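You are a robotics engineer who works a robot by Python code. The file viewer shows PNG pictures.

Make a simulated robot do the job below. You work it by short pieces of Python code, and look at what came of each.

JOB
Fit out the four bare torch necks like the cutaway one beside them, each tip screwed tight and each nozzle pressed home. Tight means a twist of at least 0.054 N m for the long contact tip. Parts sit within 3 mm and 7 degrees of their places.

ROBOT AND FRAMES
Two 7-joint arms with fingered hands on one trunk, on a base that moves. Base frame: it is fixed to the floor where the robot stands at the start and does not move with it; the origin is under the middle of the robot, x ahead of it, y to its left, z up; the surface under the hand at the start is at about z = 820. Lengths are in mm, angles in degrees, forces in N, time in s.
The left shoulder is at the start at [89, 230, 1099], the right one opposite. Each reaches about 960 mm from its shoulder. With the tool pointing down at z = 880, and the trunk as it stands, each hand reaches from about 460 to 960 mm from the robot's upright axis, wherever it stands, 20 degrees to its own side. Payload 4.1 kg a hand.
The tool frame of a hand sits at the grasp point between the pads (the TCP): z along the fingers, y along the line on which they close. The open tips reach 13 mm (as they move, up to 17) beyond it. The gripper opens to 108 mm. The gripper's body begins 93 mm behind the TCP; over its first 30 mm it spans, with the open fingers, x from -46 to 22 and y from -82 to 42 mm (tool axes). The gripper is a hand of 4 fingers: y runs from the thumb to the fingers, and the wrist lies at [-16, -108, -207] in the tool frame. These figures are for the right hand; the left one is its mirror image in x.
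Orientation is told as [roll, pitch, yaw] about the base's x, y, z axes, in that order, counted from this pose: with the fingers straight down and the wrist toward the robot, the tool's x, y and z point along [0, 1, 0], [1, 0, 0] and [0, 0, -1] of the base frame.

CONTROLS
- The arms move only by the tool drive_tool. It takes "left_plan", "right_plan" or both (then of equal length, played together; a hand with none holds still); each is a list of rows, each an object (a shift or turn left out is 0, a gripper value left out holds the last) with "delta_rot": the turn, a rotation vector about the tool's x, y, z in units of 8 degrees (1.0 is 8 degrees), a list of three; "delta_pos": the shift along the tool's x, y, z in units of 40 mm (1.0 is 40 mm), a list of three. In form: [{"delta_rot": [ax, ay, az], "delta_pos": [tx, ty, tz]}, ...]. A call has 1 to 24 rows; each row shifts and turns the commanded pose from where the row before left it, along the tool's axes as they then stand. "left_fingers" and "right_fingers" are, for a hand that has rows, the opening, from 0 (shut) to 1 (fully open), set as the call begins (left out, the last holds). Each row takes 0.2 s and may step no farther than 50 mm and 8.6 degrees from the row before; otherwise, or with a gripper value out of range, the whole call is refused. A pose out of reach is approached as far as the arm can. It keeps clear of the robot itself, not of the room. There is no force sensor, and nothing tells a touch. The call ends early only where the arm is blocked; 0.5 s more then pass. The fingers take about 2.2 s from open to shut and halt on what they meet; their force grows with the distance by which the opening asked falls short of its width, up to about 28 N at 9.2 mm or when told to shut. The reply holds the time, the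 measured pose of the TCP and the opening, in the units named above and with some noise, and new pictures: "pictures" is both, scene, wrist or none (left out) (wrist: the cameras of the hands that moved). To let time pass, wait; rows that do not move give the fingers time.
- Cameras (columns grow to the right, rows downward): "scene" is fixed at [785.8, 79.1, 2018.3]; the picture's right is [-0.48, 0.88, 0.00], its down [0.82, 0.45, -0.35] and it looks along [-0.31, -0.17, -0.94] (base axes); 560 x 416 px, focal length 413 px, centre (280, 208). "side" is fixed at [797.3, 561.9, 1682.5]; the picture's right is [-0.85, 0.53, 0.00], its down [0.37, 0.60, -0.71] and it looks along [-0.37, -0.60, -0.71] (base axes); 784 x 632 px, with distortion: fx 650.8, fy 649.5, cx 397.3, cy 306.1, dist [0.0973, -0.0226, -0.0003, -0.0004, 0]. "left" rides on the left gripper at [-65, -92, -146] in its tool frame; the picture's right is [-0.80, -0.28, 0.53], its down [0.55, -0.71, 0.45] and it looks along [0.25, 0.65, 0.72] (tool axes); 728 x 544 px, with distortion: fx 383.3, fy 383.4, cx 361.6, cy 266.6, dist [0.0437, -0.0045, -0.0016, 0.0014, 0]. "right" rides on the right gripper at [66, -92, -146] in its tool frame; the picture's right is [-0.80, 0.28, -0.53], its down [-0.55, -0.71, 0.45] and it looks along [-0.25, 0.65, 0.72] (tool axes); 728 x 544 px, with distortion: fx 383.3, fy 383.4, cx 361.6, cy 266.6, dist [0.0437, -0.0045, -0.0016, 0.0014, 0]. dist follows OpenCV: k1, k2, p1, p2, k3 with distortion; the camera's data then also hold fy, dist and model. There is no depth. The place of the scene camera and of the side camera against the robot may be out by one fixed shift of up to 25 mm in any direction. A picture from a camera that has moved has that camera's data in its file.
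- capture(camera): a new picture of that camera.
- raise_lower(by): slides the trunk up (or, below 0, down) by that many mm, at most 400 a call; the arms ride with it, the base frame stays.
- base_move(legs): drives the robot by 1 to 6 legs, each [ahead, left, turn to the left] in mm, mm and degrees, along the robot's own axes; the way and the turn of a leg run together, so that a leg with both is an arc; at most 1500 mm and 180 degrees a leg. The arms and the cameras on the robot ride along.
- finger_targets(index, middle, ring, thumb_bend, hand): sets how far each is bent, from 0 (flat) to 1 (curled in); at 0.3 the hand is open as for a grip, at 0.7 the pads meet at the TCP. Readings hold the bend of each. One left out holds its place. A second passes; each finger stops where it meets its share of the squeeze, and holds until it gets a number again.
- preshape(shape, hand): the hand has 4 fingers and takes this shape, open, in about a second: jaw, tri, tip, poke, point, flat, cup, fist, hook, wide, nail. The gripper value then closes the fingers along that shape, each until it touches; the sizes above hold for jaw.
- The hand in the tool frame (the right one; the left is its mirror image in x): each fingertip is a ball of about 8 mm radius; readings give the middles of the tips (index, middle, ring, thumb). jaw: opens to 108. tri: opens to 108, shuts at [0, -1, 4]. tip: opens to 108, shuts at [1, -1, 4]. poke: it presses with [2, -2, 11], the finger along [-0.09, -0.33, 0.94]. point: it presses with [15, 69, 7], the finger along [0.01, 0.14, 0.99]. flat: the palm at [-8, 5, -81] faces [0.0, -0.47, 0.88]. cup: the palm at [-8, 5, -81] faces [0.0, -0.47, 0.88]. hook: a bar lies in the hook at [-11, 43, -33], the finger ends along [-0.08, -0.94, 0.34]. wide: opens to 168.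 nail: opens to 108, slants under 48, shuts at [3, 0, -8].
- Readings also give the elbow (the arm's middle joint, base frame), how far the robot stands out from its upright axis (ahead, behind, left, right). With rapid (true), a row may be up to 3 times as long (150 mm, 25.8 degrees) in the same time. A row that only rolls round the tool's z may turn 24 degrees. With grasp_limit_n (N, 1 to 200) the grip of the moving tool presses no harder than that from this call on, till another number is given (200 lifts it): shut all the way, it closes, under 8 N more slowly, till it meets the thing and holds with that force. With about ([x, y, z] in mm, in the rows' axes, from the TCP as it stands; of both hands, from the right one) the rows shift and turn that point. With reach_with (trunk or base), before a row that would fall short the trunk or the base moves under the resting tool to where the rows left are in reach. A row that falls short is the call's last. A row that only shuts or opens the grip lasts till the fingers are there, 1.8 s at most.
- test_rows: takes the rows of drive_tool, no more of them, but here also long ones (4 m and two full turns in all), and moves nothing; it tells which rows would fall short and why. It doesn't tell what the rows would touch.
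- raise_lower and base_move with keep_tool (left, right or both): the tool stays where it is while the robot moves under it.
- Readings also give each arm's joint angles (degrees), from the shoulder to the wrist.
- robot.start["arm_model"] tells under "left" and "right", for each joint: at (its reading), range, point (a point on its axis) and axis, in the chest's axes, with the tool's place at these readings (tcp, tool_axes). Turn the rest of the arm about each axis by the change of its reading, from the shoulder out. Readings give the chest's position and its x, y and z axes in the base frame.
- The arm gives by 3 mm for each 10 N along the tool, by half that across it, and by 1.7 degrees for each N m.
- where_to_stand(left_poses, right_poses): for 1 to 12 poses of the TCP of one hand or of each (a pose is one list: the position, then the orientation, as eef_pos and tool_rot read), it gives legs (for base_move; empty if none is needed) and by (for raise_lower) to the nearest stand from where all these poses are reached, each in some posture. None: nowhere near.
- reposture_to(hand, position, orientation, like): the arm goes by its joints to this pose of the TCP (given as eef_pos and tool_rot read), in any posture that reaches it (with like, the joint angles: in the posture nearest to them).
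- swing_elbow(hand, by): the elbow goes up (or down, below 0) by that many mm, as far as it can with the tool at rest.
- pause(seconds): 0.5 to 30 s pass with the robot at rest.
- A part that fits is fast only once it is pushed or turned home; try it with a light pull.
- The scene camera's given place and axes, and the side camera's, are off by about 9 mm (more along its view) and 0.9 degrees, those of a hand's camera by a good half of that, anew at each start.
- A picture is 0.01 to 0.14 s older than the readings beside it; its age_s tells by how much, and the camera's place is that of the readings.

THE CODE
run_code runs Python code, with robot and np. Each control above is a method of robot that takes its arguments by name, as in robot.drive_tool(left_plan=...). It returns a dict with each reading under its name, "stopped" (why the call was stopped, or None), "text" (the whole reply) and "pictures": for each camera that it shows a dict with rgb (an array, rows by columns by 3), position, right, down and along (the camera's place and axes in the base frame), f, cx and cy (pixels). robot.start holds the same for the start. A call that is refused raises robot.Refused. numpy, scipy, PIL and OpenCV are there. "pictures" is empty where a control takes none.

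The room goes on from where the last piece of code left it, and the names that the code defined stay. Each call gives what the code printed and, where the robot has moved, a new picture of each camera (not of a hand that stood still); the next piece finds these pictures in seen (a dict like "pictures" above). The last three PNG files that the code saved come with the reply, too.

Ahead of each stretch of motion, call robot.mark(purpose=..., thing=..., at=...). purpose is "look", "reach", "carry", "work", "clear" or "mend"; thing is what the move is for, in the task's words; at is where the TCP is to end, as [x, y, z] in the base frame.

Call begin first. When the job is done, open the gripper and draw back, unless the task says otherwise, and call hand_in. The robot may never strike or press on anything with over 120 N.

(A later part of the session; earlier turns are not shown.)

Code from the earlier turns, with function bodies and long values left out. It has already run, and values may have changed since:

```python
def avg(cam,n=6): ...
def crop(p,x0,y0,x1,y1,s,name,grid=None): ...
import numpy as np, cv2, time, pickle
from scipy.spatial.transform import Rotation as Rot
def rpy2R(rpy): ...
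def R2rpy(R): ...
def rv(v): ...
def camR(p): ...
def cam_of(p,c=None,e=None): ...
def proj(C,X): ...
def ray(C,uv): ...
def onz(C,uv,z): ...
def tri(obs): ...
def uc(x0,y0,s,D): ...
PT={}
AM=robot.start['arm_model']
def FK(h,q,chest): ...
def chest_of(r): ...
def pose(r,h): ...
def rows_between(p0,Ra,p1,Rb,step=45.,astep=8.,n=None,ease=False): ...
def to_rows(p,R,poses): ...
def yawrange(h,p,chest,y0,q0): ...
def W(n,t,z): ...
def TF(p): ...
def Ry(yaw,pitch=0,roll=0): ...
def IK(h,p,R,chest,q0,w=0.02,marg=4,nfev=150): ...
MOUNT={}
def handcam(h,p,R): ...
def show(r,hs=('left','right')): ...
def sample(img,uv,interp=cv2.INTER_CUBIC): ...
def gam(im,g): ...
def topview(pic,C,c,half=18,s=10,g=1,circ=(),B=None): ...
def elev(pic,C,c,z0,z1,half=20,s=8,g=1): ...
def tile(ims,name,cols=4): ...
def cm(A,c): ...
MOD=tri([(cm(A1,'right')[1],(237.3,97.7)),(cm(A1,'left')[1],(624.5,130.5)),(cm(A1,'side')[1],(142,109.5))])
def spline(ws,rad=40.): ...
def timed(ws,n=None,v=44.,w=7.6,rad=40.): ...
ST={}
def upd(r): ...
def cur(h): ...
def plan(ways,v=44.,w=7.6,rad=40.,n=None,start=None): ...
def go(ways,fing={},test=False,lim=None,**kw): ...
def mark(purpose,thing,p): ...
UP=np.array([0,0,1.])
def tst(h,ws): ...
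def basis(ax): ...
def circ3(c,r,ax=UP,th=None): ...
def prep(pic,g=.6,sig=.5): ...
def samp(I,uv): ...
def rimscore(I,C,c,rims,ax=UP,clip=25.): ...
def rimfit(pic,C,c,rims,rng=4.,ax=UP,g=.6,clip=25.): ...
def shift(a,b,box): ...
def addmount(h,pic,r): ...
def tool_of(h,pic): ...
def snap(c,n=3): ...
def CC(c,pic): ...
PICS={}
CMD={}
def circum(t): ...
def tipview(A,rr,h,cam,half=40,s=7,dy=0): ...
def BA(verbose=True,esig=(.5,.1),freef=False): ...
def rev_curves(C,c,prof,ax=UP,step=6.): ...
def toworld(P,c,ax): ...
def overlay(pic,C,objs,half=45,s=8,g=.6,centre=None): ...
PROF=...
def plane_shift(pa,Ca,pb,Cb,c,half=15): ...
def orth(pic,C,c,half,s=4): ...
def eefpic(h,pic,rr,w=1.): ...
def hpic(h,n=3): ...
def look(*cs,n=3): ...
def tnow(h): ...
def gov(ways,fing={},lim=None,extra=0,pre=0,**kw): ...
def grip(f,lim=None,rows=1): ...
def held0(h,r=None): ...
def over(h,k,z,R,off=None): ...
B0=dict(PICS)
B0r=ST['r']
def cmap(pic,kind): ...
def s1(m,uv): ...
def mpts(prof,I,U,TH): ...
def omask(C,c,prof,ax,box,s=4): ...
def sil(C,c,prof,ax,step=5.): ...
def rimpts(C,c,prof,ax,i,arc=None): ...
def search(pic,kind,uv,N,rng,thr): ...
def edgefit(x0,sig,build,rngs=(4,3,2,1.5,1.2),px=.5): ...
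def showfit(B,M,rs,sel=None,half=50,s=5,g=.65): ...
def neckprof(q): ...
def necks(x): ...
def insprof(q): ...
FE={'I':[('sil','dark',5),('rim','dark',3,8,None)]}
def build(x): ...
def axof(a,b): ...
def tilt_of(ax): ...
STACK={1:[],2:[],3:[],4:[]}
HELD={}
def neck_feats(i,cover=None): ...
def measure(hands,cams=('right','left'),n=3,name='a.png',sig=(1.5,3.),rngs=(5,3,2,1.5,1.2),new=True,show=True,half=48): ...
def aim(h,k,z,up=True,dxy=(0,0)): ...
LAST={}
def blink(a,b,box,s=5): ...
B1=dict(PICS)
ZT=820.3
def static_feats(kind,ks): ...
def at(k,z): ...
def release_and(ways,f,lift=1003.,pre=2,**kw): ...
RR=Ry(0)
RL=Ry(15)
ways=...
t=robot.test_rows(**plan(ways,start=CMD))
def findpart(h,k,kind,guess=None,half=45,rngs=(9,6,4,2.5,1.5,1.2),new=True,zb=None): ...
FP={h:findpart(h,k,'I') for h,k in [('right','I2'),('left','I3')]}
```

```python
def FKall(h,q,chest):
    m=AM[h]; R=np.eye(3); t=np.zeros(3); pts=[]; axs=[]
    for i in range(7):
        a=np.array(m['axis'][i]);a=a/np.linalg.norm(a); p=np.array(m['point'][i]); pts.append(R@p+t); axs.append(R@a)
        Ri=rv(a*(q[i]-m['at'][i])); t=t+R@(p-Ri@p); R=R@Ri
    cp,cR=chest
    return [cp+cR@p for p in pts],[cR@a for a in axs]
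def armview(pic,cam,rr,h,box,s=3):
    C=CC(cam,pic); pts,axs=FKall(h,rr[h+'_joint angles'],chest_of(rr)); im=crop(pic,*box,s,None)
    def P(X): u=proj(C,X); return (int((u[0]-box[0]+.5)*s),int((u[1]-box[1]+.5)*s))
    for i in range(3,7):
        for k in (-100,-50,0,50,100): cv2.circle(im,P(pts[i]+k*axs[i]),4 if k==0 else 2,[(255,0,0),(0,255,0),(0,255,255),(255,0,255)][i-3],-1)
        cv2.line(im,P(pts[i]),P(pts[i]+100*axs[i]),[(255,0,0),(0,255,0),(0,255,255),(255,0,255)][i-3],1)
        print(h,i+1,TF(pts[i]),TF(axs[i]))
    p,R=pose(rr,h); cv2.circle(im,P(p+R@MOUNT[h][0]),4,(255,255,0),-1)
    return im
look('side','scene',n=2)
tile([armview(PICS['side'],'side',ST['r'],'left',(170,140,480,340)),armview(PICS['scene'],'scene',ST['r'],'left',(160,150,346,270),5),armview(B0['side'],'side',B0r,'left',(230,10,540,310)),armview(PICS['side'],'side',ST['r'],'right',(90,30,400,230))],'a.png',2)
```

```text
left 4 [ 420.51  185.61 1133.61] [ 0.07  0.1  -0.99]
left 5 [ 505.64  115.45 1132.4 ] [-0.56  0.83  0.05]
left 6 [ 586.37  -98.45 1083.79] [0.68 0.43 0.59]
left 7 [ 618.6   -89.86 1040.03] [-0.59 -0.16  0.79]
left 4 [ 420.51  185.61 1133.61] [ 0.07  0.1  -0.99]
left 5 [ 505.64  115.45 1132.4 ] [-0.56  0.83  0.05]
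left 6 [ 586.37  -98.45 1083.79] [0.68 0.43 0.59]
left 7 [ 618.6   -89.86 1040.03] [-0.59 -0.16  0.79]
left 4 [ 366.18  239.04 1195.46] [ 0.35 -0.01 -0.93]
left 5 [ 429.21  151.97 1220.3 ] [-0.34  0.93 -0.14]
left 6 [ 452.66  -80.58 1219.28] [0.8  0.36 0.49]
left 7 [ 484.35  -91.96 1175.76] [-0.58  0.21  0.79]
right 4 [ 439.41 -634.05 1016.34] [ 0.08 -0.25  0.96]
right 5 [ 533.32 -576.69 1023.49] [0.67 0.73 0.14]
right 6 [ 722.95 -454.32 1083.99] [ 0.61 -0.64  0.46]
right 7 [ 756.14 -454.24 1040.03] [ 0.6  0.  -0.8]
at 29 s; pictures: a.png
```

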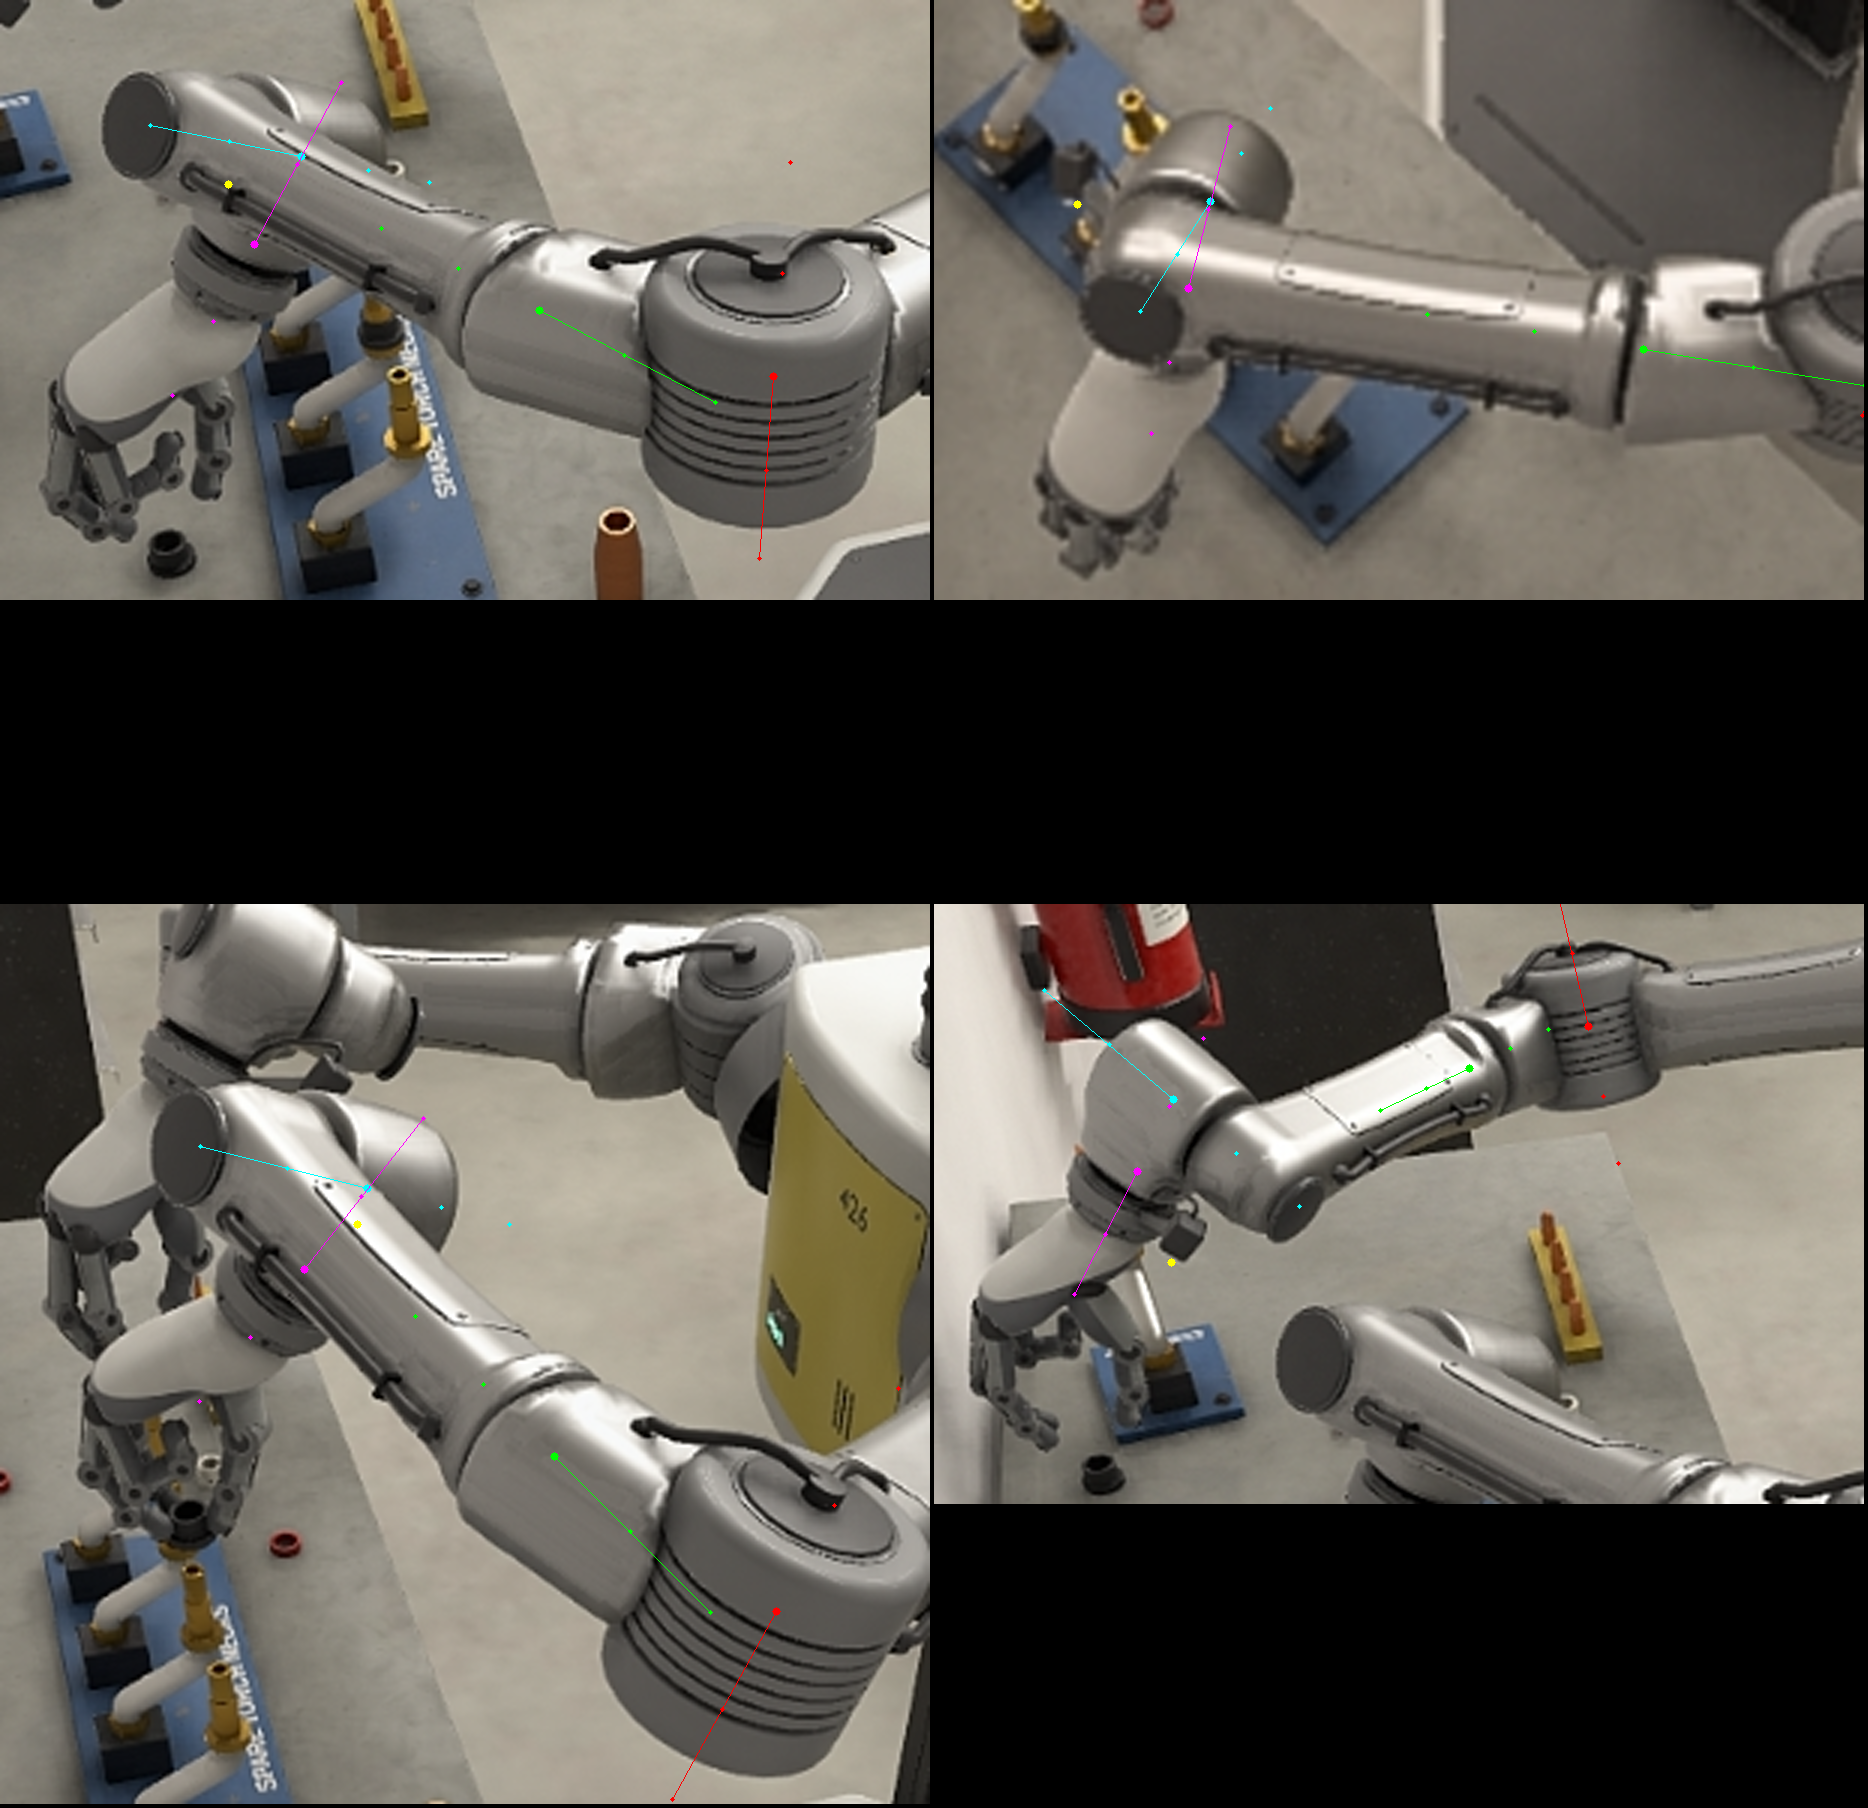

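```python
lib9=r'''
def segd(a,b,c,d):
    u=np.linspace(0,1,14)[:,None]; A=a+u*(b-a); v=d-c; t=np.clip(((A-c)@v)/(v@v+1e-9),0,1)[:,None]
    return np.linalg.norm(A-(c+t*v),axis=1).min()
def caps(h,q,p,R,chest,w=36.):
    pts,axs=FKall(h,q,chest); P_,_,_=FK(h,q,chest); s=1 if h=='left' else -1; m=np.array([-s,1,1.])
    E,P5,Wr,P7=pts[3],pts[4],pts[5],pts[6]; a6=axs[5]*s
    T=lambda v:p+R@(np.array(v,float)*m); y=w/2+8
    return {'upper':(pts[2],E,55),'elbow':(E-35*axs[3],E+35*axs[3],58),'e5':(E,P5,52),'fore':(P5,Wr+65*a6,38),'wrist':(Wr-8*a6,Wr+72*a6,43),'flange':(Wr,T([-16,-55,-137]),43),
      'palm':(T([-14,-45,-122]),T([-12,12,-100]),36),'cam':(T([70,-104,-159]),T([70,-104,-160]),24),
      'thumb1':(T([-2,-62,-98]),T([-2,-y-20,-50]),17),'thumb2':(T([-2,-y-20,-50]),T([-1,-y-3,0]),11),
      'idx1':(T([13,32,-82]),T([11,y*.6+36,-38]),11),'idx2':(T([11,y*.6+36,-38]),T([10,y,4]),9),
      'mid1':(T([-10,32,-85]),T([-10,y*.6+38,-42]),11),'mid2':(T([-10,y*.6+38,-42]),T([-10,y,4]),9),
      'ring1':(T([-36,30,-80]),T([-30,20,-33]),11),'ring2':(T([-30,20,-33]),T([-27,-10,-45]),10)}
def obstacles(skip=()):
    o={}
    for i in range(1,5):
        N_=PT['N%d'%i]; ks=[s[0] for s in STACK[i]]; top,r=(33,14) if 'Z' in ks else (22,8) if 'T' in ks else (-3,10)
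        o['N%d'%i]=(N_-UP*50,N_+UP*(top-r+3),r); o['S%d'%i]=(N_-UP*58,N_+W(66,0,-105),11)
    for k in ['Z1','Z2','Z3','Z4']:
        if k not in GONE: o[k]=(at(k,ZT),at(k,ZT+62),14)
    o['model']=(MODEL-UP*90,MODEL-UP*12,14)
    return {k:v for k,v in o.items() if k not in skip}
def clear(ways,w=36.,skip=(),thr=25,start=None,q0=None,**kw):
    st=start or CMD; ch=chest_of(ST['r']); N=max(timed([st[h]]+ws,None,**kw) for h,ws in ways.items()); ob=obstacles(skip); worst={}; CP={}; qe={}
    for h in ['left','right']:
        q=np.array((q0 or {}).get(h,ST['r'][h+'_joint angles']),float); P_,R_,_=FK(h,ST['r'][h+'_joint angles'],ch); dp=P_-cur(h)[0]
        seq=timed([st[h]]+ways[h],N,**kw) if h in ways else [st[h]]*N; CP[h]=[]
        for i,(p,R) in enumerate(seq):
            if h in ways or i==0:
                q,e=IK(h,p+dp,R,ch,q,w=.03,marg=1,nfev=25); cp=caps(h,q,p,R,ch,w)
                if e>3: worst[(h,'IK','')]=(-e,i)
            CP[h].append(cp)
            if h not in ways: continue
            for n,(a,b,r) in cp.items():
                ds={k:segd(a,b,c,d)-r-r2 for k,(c,d,r2) in ob.items()}
                ds['wall']=WALL-max(TF(a)[0],TF(b)[0])-r
                if n[-1]!='2': ds['table']=min(a[2],b[2])-r-ZT
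                for k,d in ds.items():
                    if d<thr and d<worst.get((h,n,k),(1e9,))[0]: worst[(h,n,k)]=(round(d),i)
        qe[h]=q
    for i in range(N):
        for n,(a,b,r) in CP['left'][i].items():
            for k,(c,d,r2) in CP['right'][i].items():
                dd=segd(a,b,c,d)-r-r2
                if dd<thr+10 and dd<worst.get(('LR',n,k),(1e9,))[0]: worst[('LR',n,k)]=(round(dd),i)
    print(N,'rows; end q',{h:qe[h].round().tolist() for h in ways},'near:',worst)
    return qe
'''
open('lib9.py','w').write(lib9); exec(lib9)
GONE=set(); WALL=914.; MODEL=MOD+W(5,0,-3)
def graspway(h,c,z,off=(0,0),R=None):
    p,Rt=tool_of(h,PICS[h]); R=CMD[h][1] if R is None else R; e=p-CMD[h][0]
    return (np.r_[c[:2],z]-R@np.r_[off,0]-e,R)
ways={h:[graspway(h,FP[h][0],836.3)] for h in FP}
clear(ways)
```

```text
1 rows; end q {'right': [66.0, 40.0, -56.0, 78.0, 47.0, -70.0, 51.0], 'left': [83.0, 51.0, -77.0, 91.0, -122.0, 74.0, -102.0]} near: {('right', 'idx1', 'wall'): (17, 0), ('right', 'idx2', 'wall'): (19, 0), ('right', 'mid1', 'wall'): (15, 0), ('right', 'mid2', 'wall'): (17, 0)}
at 29 s; pictures: none, as the robot has not moved
```

```python
r=gov(ways,v=20)
FP={h:findpart(h,k,'I',rngs=(5,3,2,1.5,1.2)) for h,k in [('right','I2'),('left','I3')]}
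ok=all(np.linalg.norm((tool_of(h,PICS[h])[0]-FP[h][0])[:2])<2.5 for h in FP)
def inhand(h,kind,c,piv,sig=(1.5,1.5,.5,3.)):
    """fit the gripped part in its own camera, near its place on the bench"""
    look(h); pic=PICS[h]; C=CC(h,pic); p,R=tool_of(h,pic); c=np.array(c,float)
    def bd(y):
        ax=axof(*y[3:]); return [(pic,C,c+y[:3]+piv*(UP-ax),PROF[kind],ax,FE[kind])]
    y,sd,M,rs=edgefit(np.zeros(5),[sig[0],sig[1],sig[2],sig[3],sig[3]],bd,rngs=(5,3,2,1.5,1.2)); B=bd(y)
    HELD[h]=dict(kind=kind,c=R.T@(B[0][2]-p),ax=R.T@B[0][4],piv=piv); print(h,'in hand',HELD[h]['c'],'tilt',y[3:],'shift',TF(y[:3]))
    return showfit(B,M,rs,half=45,s=4)[0]
if ok:
    grip({'left':0,'right':0},lim=10)
    tile([FP[h][1] for h in FP]+[inhand(h,'I',FP[h][0],11.) for h in FP],'a.png')
```

```text
right at [ 835.57 -438.17  835.84] [ 0.4   0.12 -0.3 ] err [ 0.85 -0.3  -1.56] w 35.1 t 29.5
left at [700.91 -88.25 835.31] [ 0.25 -0.22 14.88] err [-1.48 -1.84 -0.81] w 36.4 t 29.5
right I2 [ 835.96 -437.56  820.3 ] vs map [1.75 0.82 0.  ] in tool [ 0.5   0.42 15.55] pts 144 med 0.20
left I3 [701.56 -87.38 820.3 ] vs map [ 0.74 -0.94  0.  ] in tool [ 0.61  0.79 15.02] pts 155 med 0.25
left w 15.7 tips [[-9.7, 13.6, 4.3], [9.7, 16.3, 4.1], [26.6, -5.8, -68.6], [0.1, -15.7, 2.8]] circum (array([1.91, 1.2 ]), np.float64(16.992851260192797)) err [-1.56 -1.65 -0.35] t 31.8 None
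right w 14.3 tips [[10.5, 13.8, 4.5], [-9.1, 14.2, 4.6], [-27.1, -5.9, -69.9], [0.4, -17.0, 3.6]] circum (array([0.42, 0.05]), np.float64(17.050987602689055)) err [ 0.39 -0.54 -1.04] t 31.8 None
right in hand [ 0.77 -1.59 15.87] tilt [1.55 2.25] shift [-2.   -0.26  0.19]
left in hand [ 0.78 -0.81 15.31] tilt [-0.41  0.63] shift [-1.55  0.02  0.16]
at 32 s; pictures: scene, right, left, side, a.png
```

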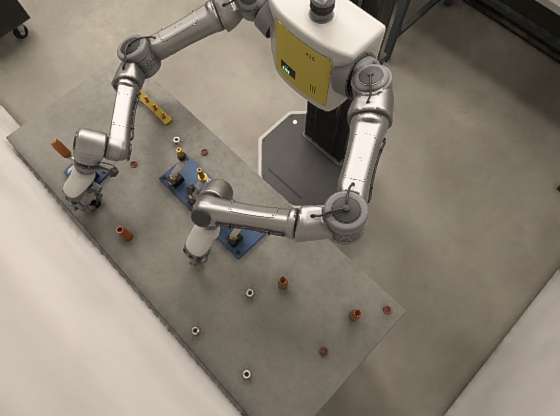

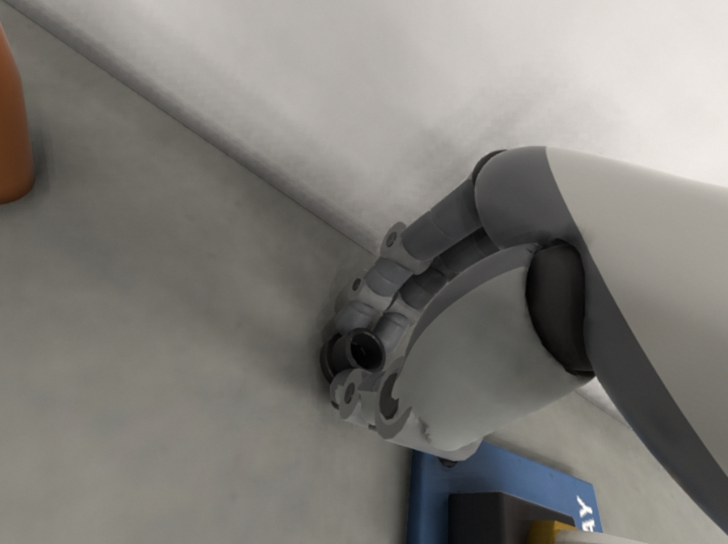

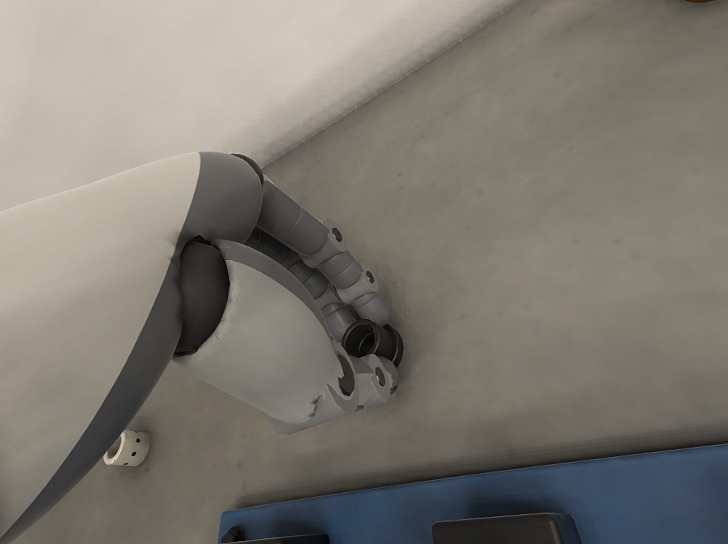

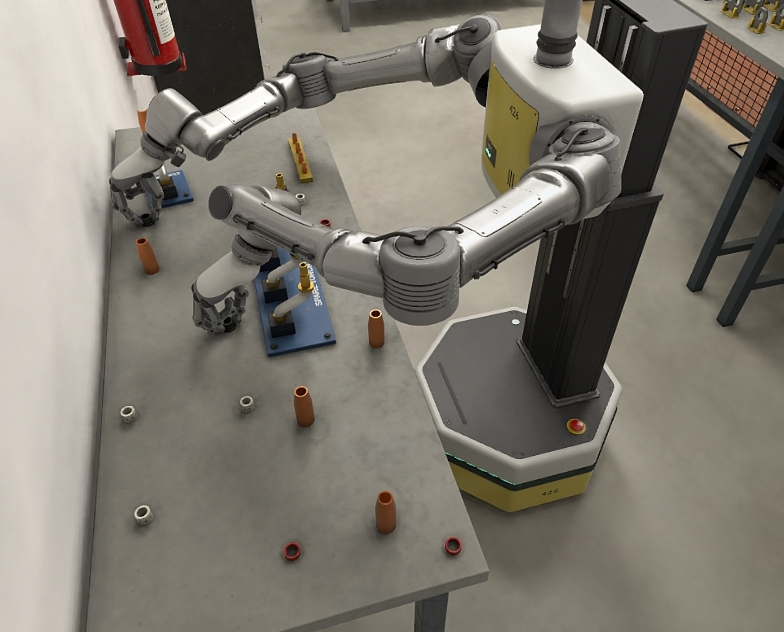

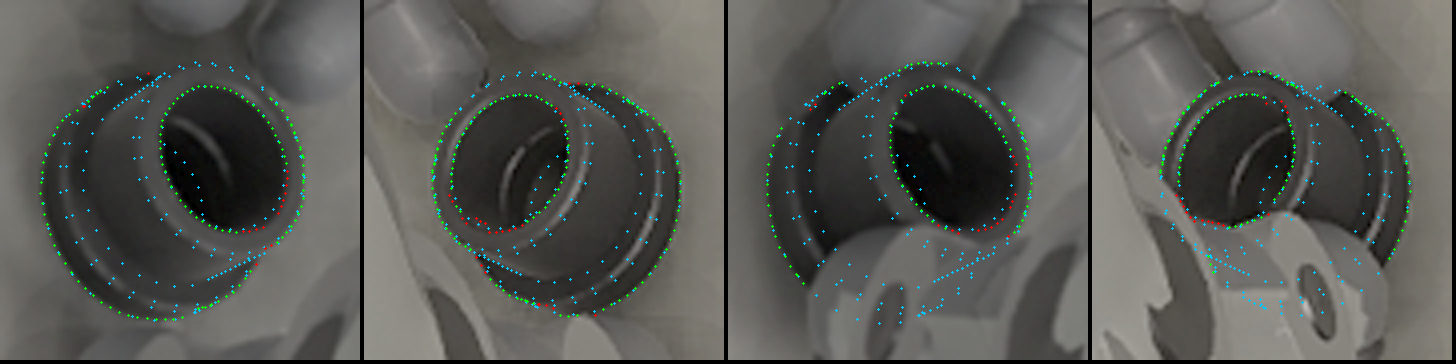

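```python
BIAS={'right':W(-1.1,0.1,0),'left':W(-1.6,-0.5,-1.)}
def hover(h,k,z,R,level=True):
    H=HELD[h]
    if level: R=Rot.align_vectors([UP],[R@H['ax']])[0].as_matrix()@R
    return (PT['N%d'%k]+UP*z-R@H['c']-BIAS[h],R)
def carry(h,k,z,R,via=None,top=30):
    p,R0_=CMD[h]; g,Rg=hover(h,k,z,R); d=(p-g)*[1,1,0]; d/=np.linalg.norm(d)
    ws=[(p+UP*60,R0_)]+(via or [])+[(g+d*85+UP*top,Rg),(g+UP*top*.7,Rg),(g,Rg)]
    return ws
ways={'right':carry('right',2,12,Ry(20)),'left':carry('left',4,12,Ry(-20))}
clear(ways,w=16,v=38,rad=40)
print(robot.test_rows(**plan(ways,start=CMD,v=38))['text'].split('\n')[0])
```

```text
14 rows; end q {'right': [78.0, 36.0, -52.0, 128.0, 57.0, -102.0, 76.0], 'left': [86.0, 79.0, -65.0, 115.0, -96.0, 67.0, -140.0]} near: {('left', 'thumb2', 'N4'): (21, 13), ('left', 'idx2', 'N4'): (21, 13), ('left', 'mid2', 'N4'): (21, 13), ('right', 'idx1', 'wall'): (23, 0), ('right', 'idx2', 'wall'): (25, 0), ('right', 'mid1', 'wall'): (21, 0), ('right', 'mid2', 'wall'): (23, 0), ('right', 'thumb2', 'N2'): (20, 13), ('right', 'idx2', 'N2'): (21, 13), ('right', 'mid2', 'N2'): (22, 13)}
every row is in reach
at 32 s; pictures: scene, side
```

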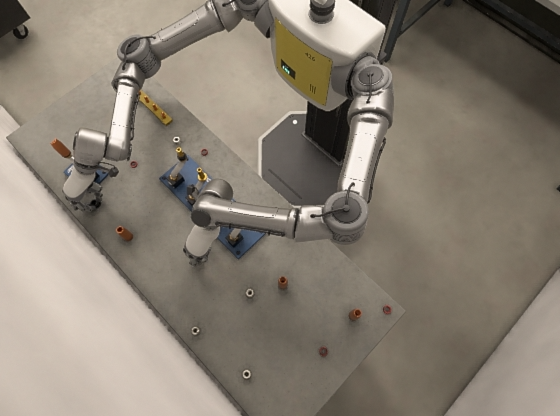

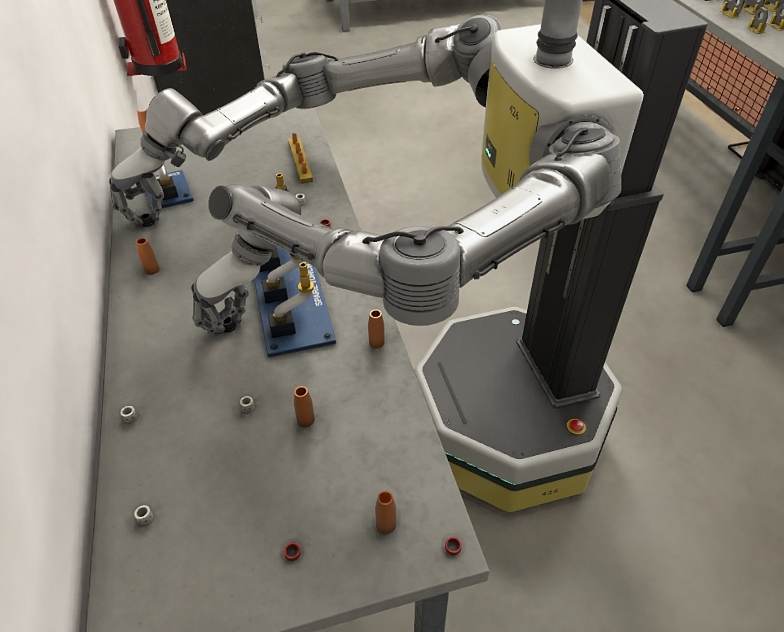

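```python
mark('carry','black insulators',ways['right'][-1][0]-UP*57)
r=gov(ways,v=38,rad=40,extra=2)
o=measure(['right','left'],sig=(1.,2.5))
```

```text
right at [ 556.55 -227.83  999.25] [-0.99 -2.26 19.81] err [-1.78 -2.33  0.45] w 15.5 t 36.2
left at [556.16 -46.38 998.6 ] [  0.67  -1.29 -20.32] err [-2.14 -0.59 -0.57] w 16.5 t 36.2
right cam fix [-0.44  0.12 -1.  ] [-0.01 -0.02  0.07] sd [0.19 0.14 0.13] true-cmd [-2.14 -2.08 -0.5 ]
left cam fix [ 0.62 -0.54 -0.66] [-0.08 -0.01 -0.07] sd [0.24 0.16 0.18] true-cmd [-1.47 -1.48 -1.26]
static pts 844 med 0.17
right I vs N2 [-1.34 -2.07 11.62] tilt [0.98 1.83] moved in hand [ 0.16 -0.25 -0.13] [0.83 1.82] sd [0.05 0.06 0.07 0.24 0.31] pts [(0, 80), (0, 38), (1, 79), (1, 54)]
left I vs N4 [-0.07 -0.88 11.7 ] tilt [-0.53  1.61] moved in hand [-0.01 -0.34  0.03] [-0.5   2.01] sd [0.06 0.04 0.06 0.22 0.29] pts [(0, 78), (0, 58), (1, 68), (1, 44)]
at 36 s; pictures: scene, right, left, side, a.png
```

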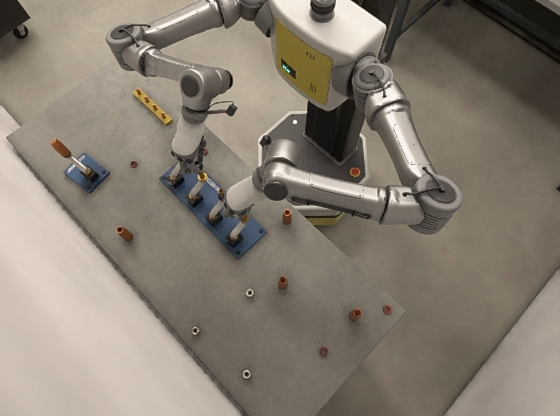

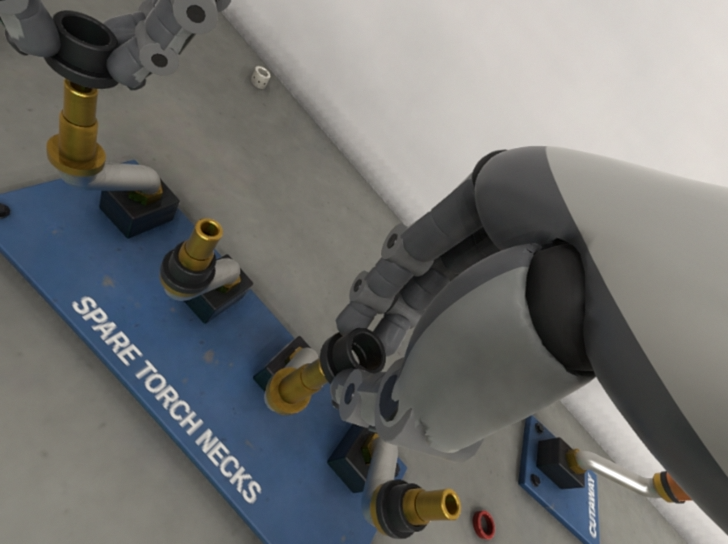

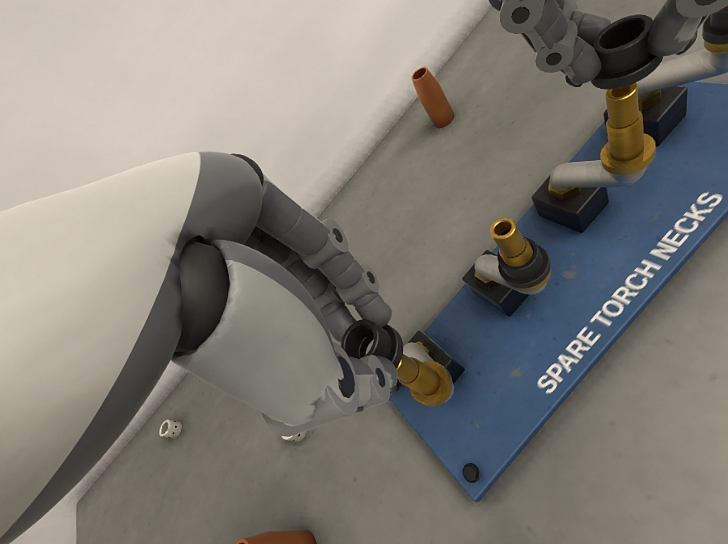

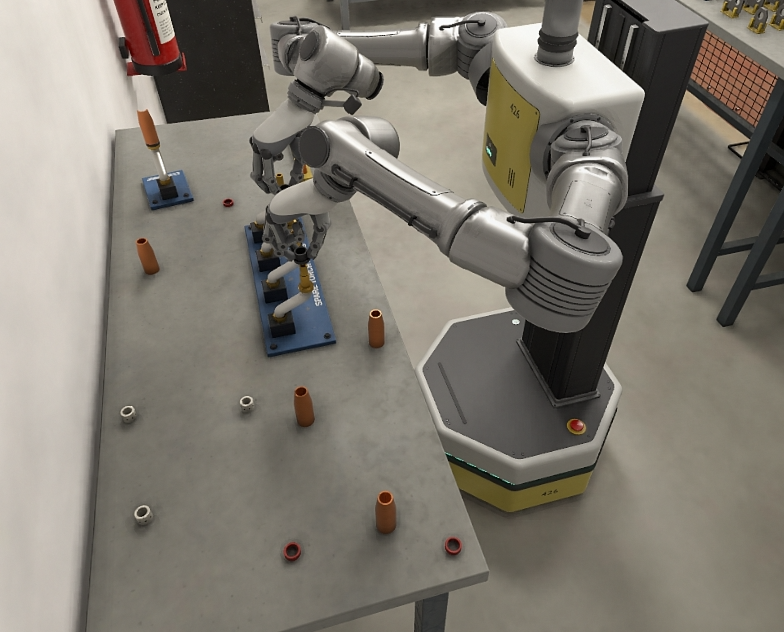

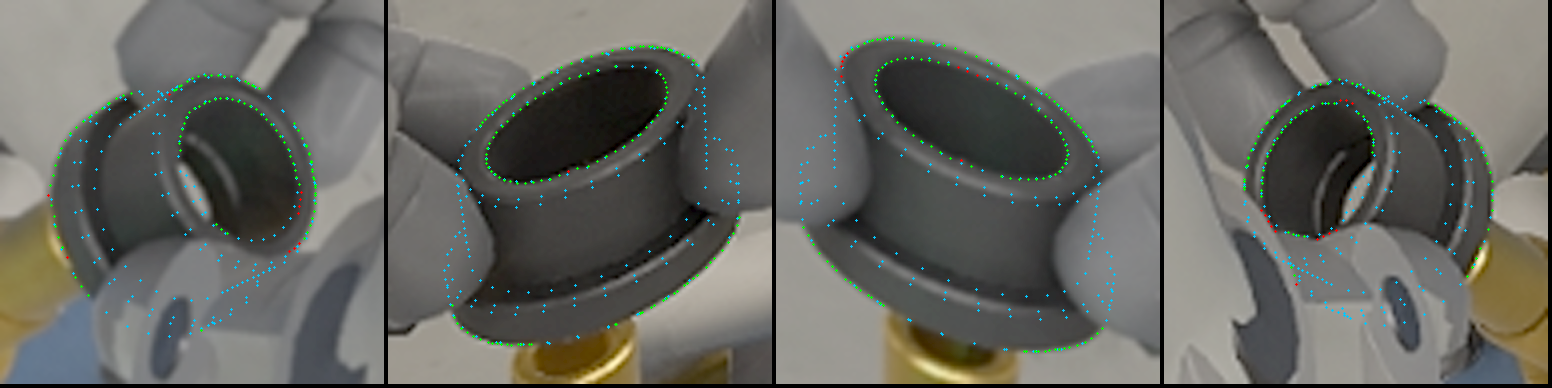

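```python
def aimb(h,k,z,f=0.):
    p,R=aim(h,k,z); e=LAST['TT'][h][0]-CMD[h][0]
    return (p+f*(e-BIAS[h])*[1,1,0],R)
JOB=[('right',2),('left',4)]
r=gov({h:[aimb(h,k,5,.5),aimb(h,k,-11,.5)] for h,k in JOB},v=7,rad=3)
o=measure(['right','left'],sig=(.4,1.),rngs=(2.5,1.5,1.2))
```

```text
right at [ 557.5  -223.21  977.3 ] [-2.38 -3.62 19.79] err [-1.14  1.04  1.05] w 13.9 t 37.7
left at [554.51 -46.64 975.91] [  1.77  -2.65 -20.41] err [-3.46 -1.08 -0.61] w 15.3 t 37.7
right cam fix [ 0.41 -1.65  0.09] [ 0.03 -0.    0.14] sd [0.19 0.13 0.13] true-cmd [-0.65 -0.26  1.13]
left cam fix [ 1.16  0.23 -0.47] [-0.08 -0.    0.04] sd [0.24 0.17 0.17] true-cmd [-2.32 -0.98 -1.12]
static pts 734 med 0.16
right I vs N2 [ 0.97  0.86 -9.34] tilt [ 0.69 -0.51] moved in hand [0.06 0.06 0.01] [ 0.52 -0.59] sd [0.06 0.06 0.07 0.25 0.34] pts [(0, 80), (0, 41), (1, 85), (1, 46)]
left I vs N4 [ -0.47   0.07 -11.39] tilt [-0.43 -0.78] moved in hand [0.15 0.27 0.6 ] [-0.47 -0.74] sd [0.06 0.04 0.06 0.23 0.28] pts [(0, 74), (0, 50), (1, 68), (1, 49)]
at 38 s; pictures: scene, right, left, side, a.png
```

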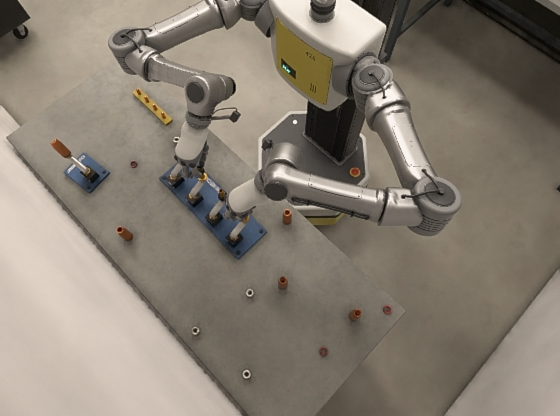

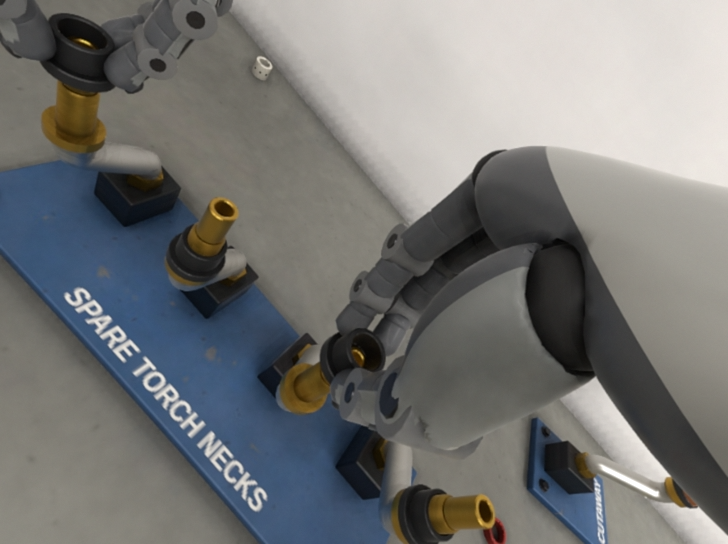

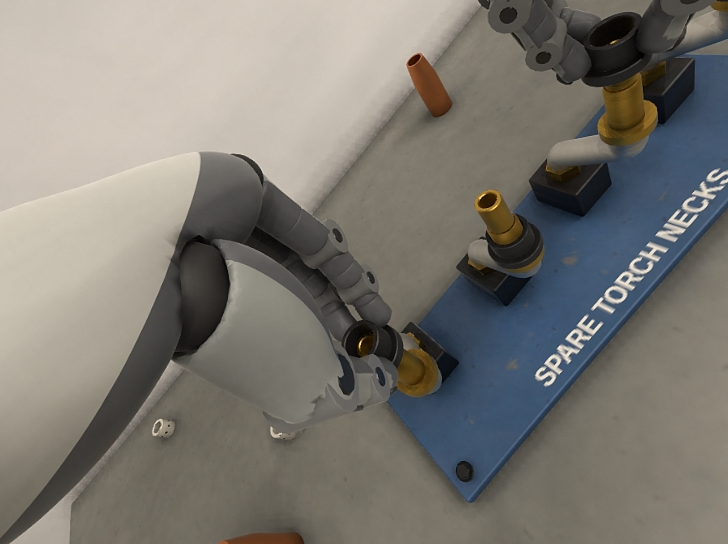

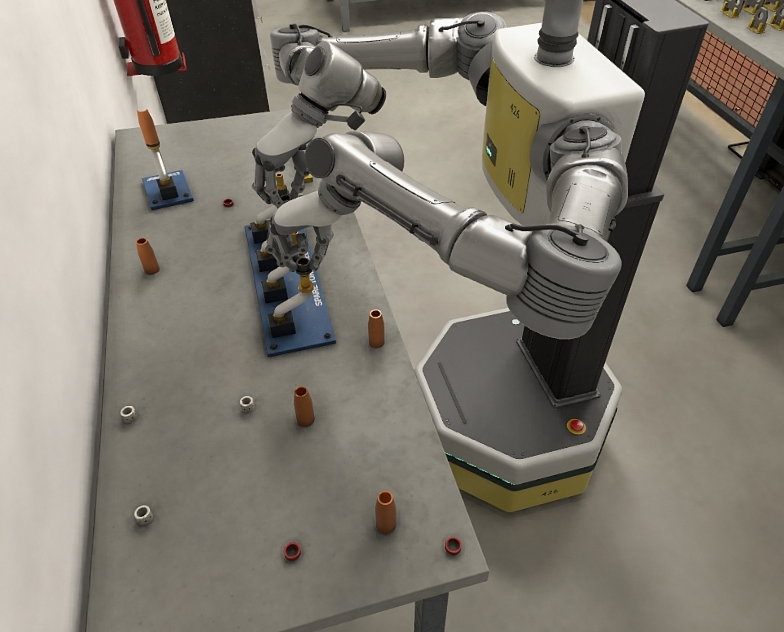

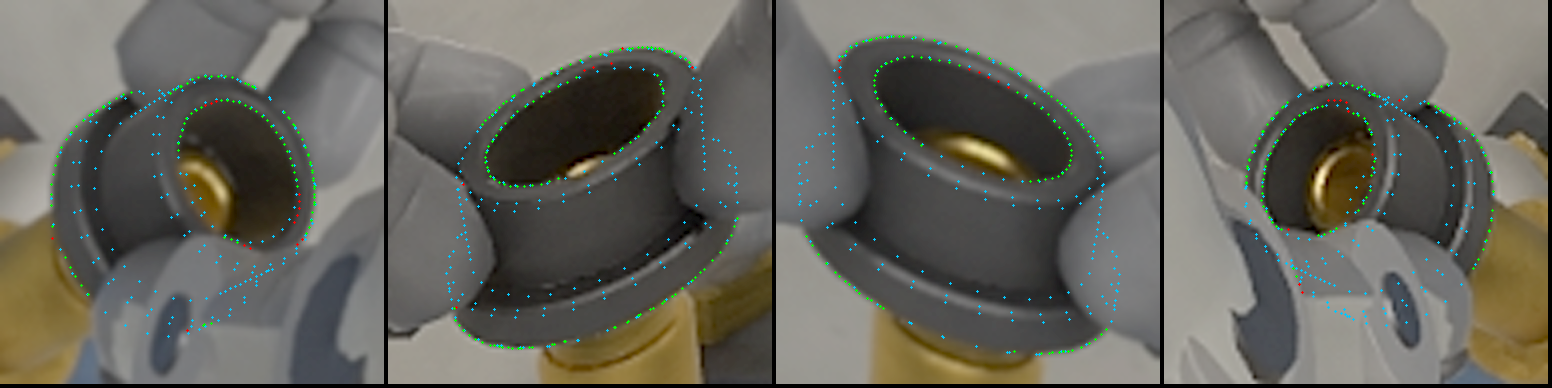

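```python
r=gov({h:[aimb(h,k,-13,.3),aimb(h,k,-44.6,.3)] for h,k in JOB},v=6,rad=2)
o=measure(['right','left'],sig=(.4,1.),rngs=(3,2,1.5,1.2))
```

```text
right at [ 557.39 -225.28  942.42] [-2.93 -2.64 19.95] err [-0.54 -0.24  1.45] w 14.9 t 39.8
left at [556.99 -46.39 942.46] [  1.99  -1.78 -20.41] err [-1.47 -0.49 -0.82] w 16.6 t 39.8
right cam fix [-0.57  0.08 -0.65] [-0.01  0.04 -0.08] sd [0.14 0.1  0.13] true-cmd [-1.24 -0.35  0.72]
left cam fix [ 0.04 -0.32 -0.32] [-0.13  0.03  0.02] sd [0.19 0.14 0.17] true-cmd [-1.5  -1.09 -1.27]
static pts 661 med 0.15
right I vs N2 [  0.08  -0.26 -45.39] tilt [-1.03 -2.2 ] moved in hand [-0.19  0.58  0.42] [-0.83 -2.48] sd [0.09 0.1  0.13 0.44 0.48] pts [(0, 51), (0, 15), (1, 57), (1, 16)]
left I vs N4 [  0.41   0.39 -45.72] tilt [ 2.03 -1.05] moved in hand [ 0.5  -0.45  0.95] [ 2.   -1.04] sd [0.13 0.07 0.15 0.5  0.53] pts [(0, 50), (0, 15), (1, 35), (1, 20)]
at 40 s; pictures: scene, right, left, side, a.png
```

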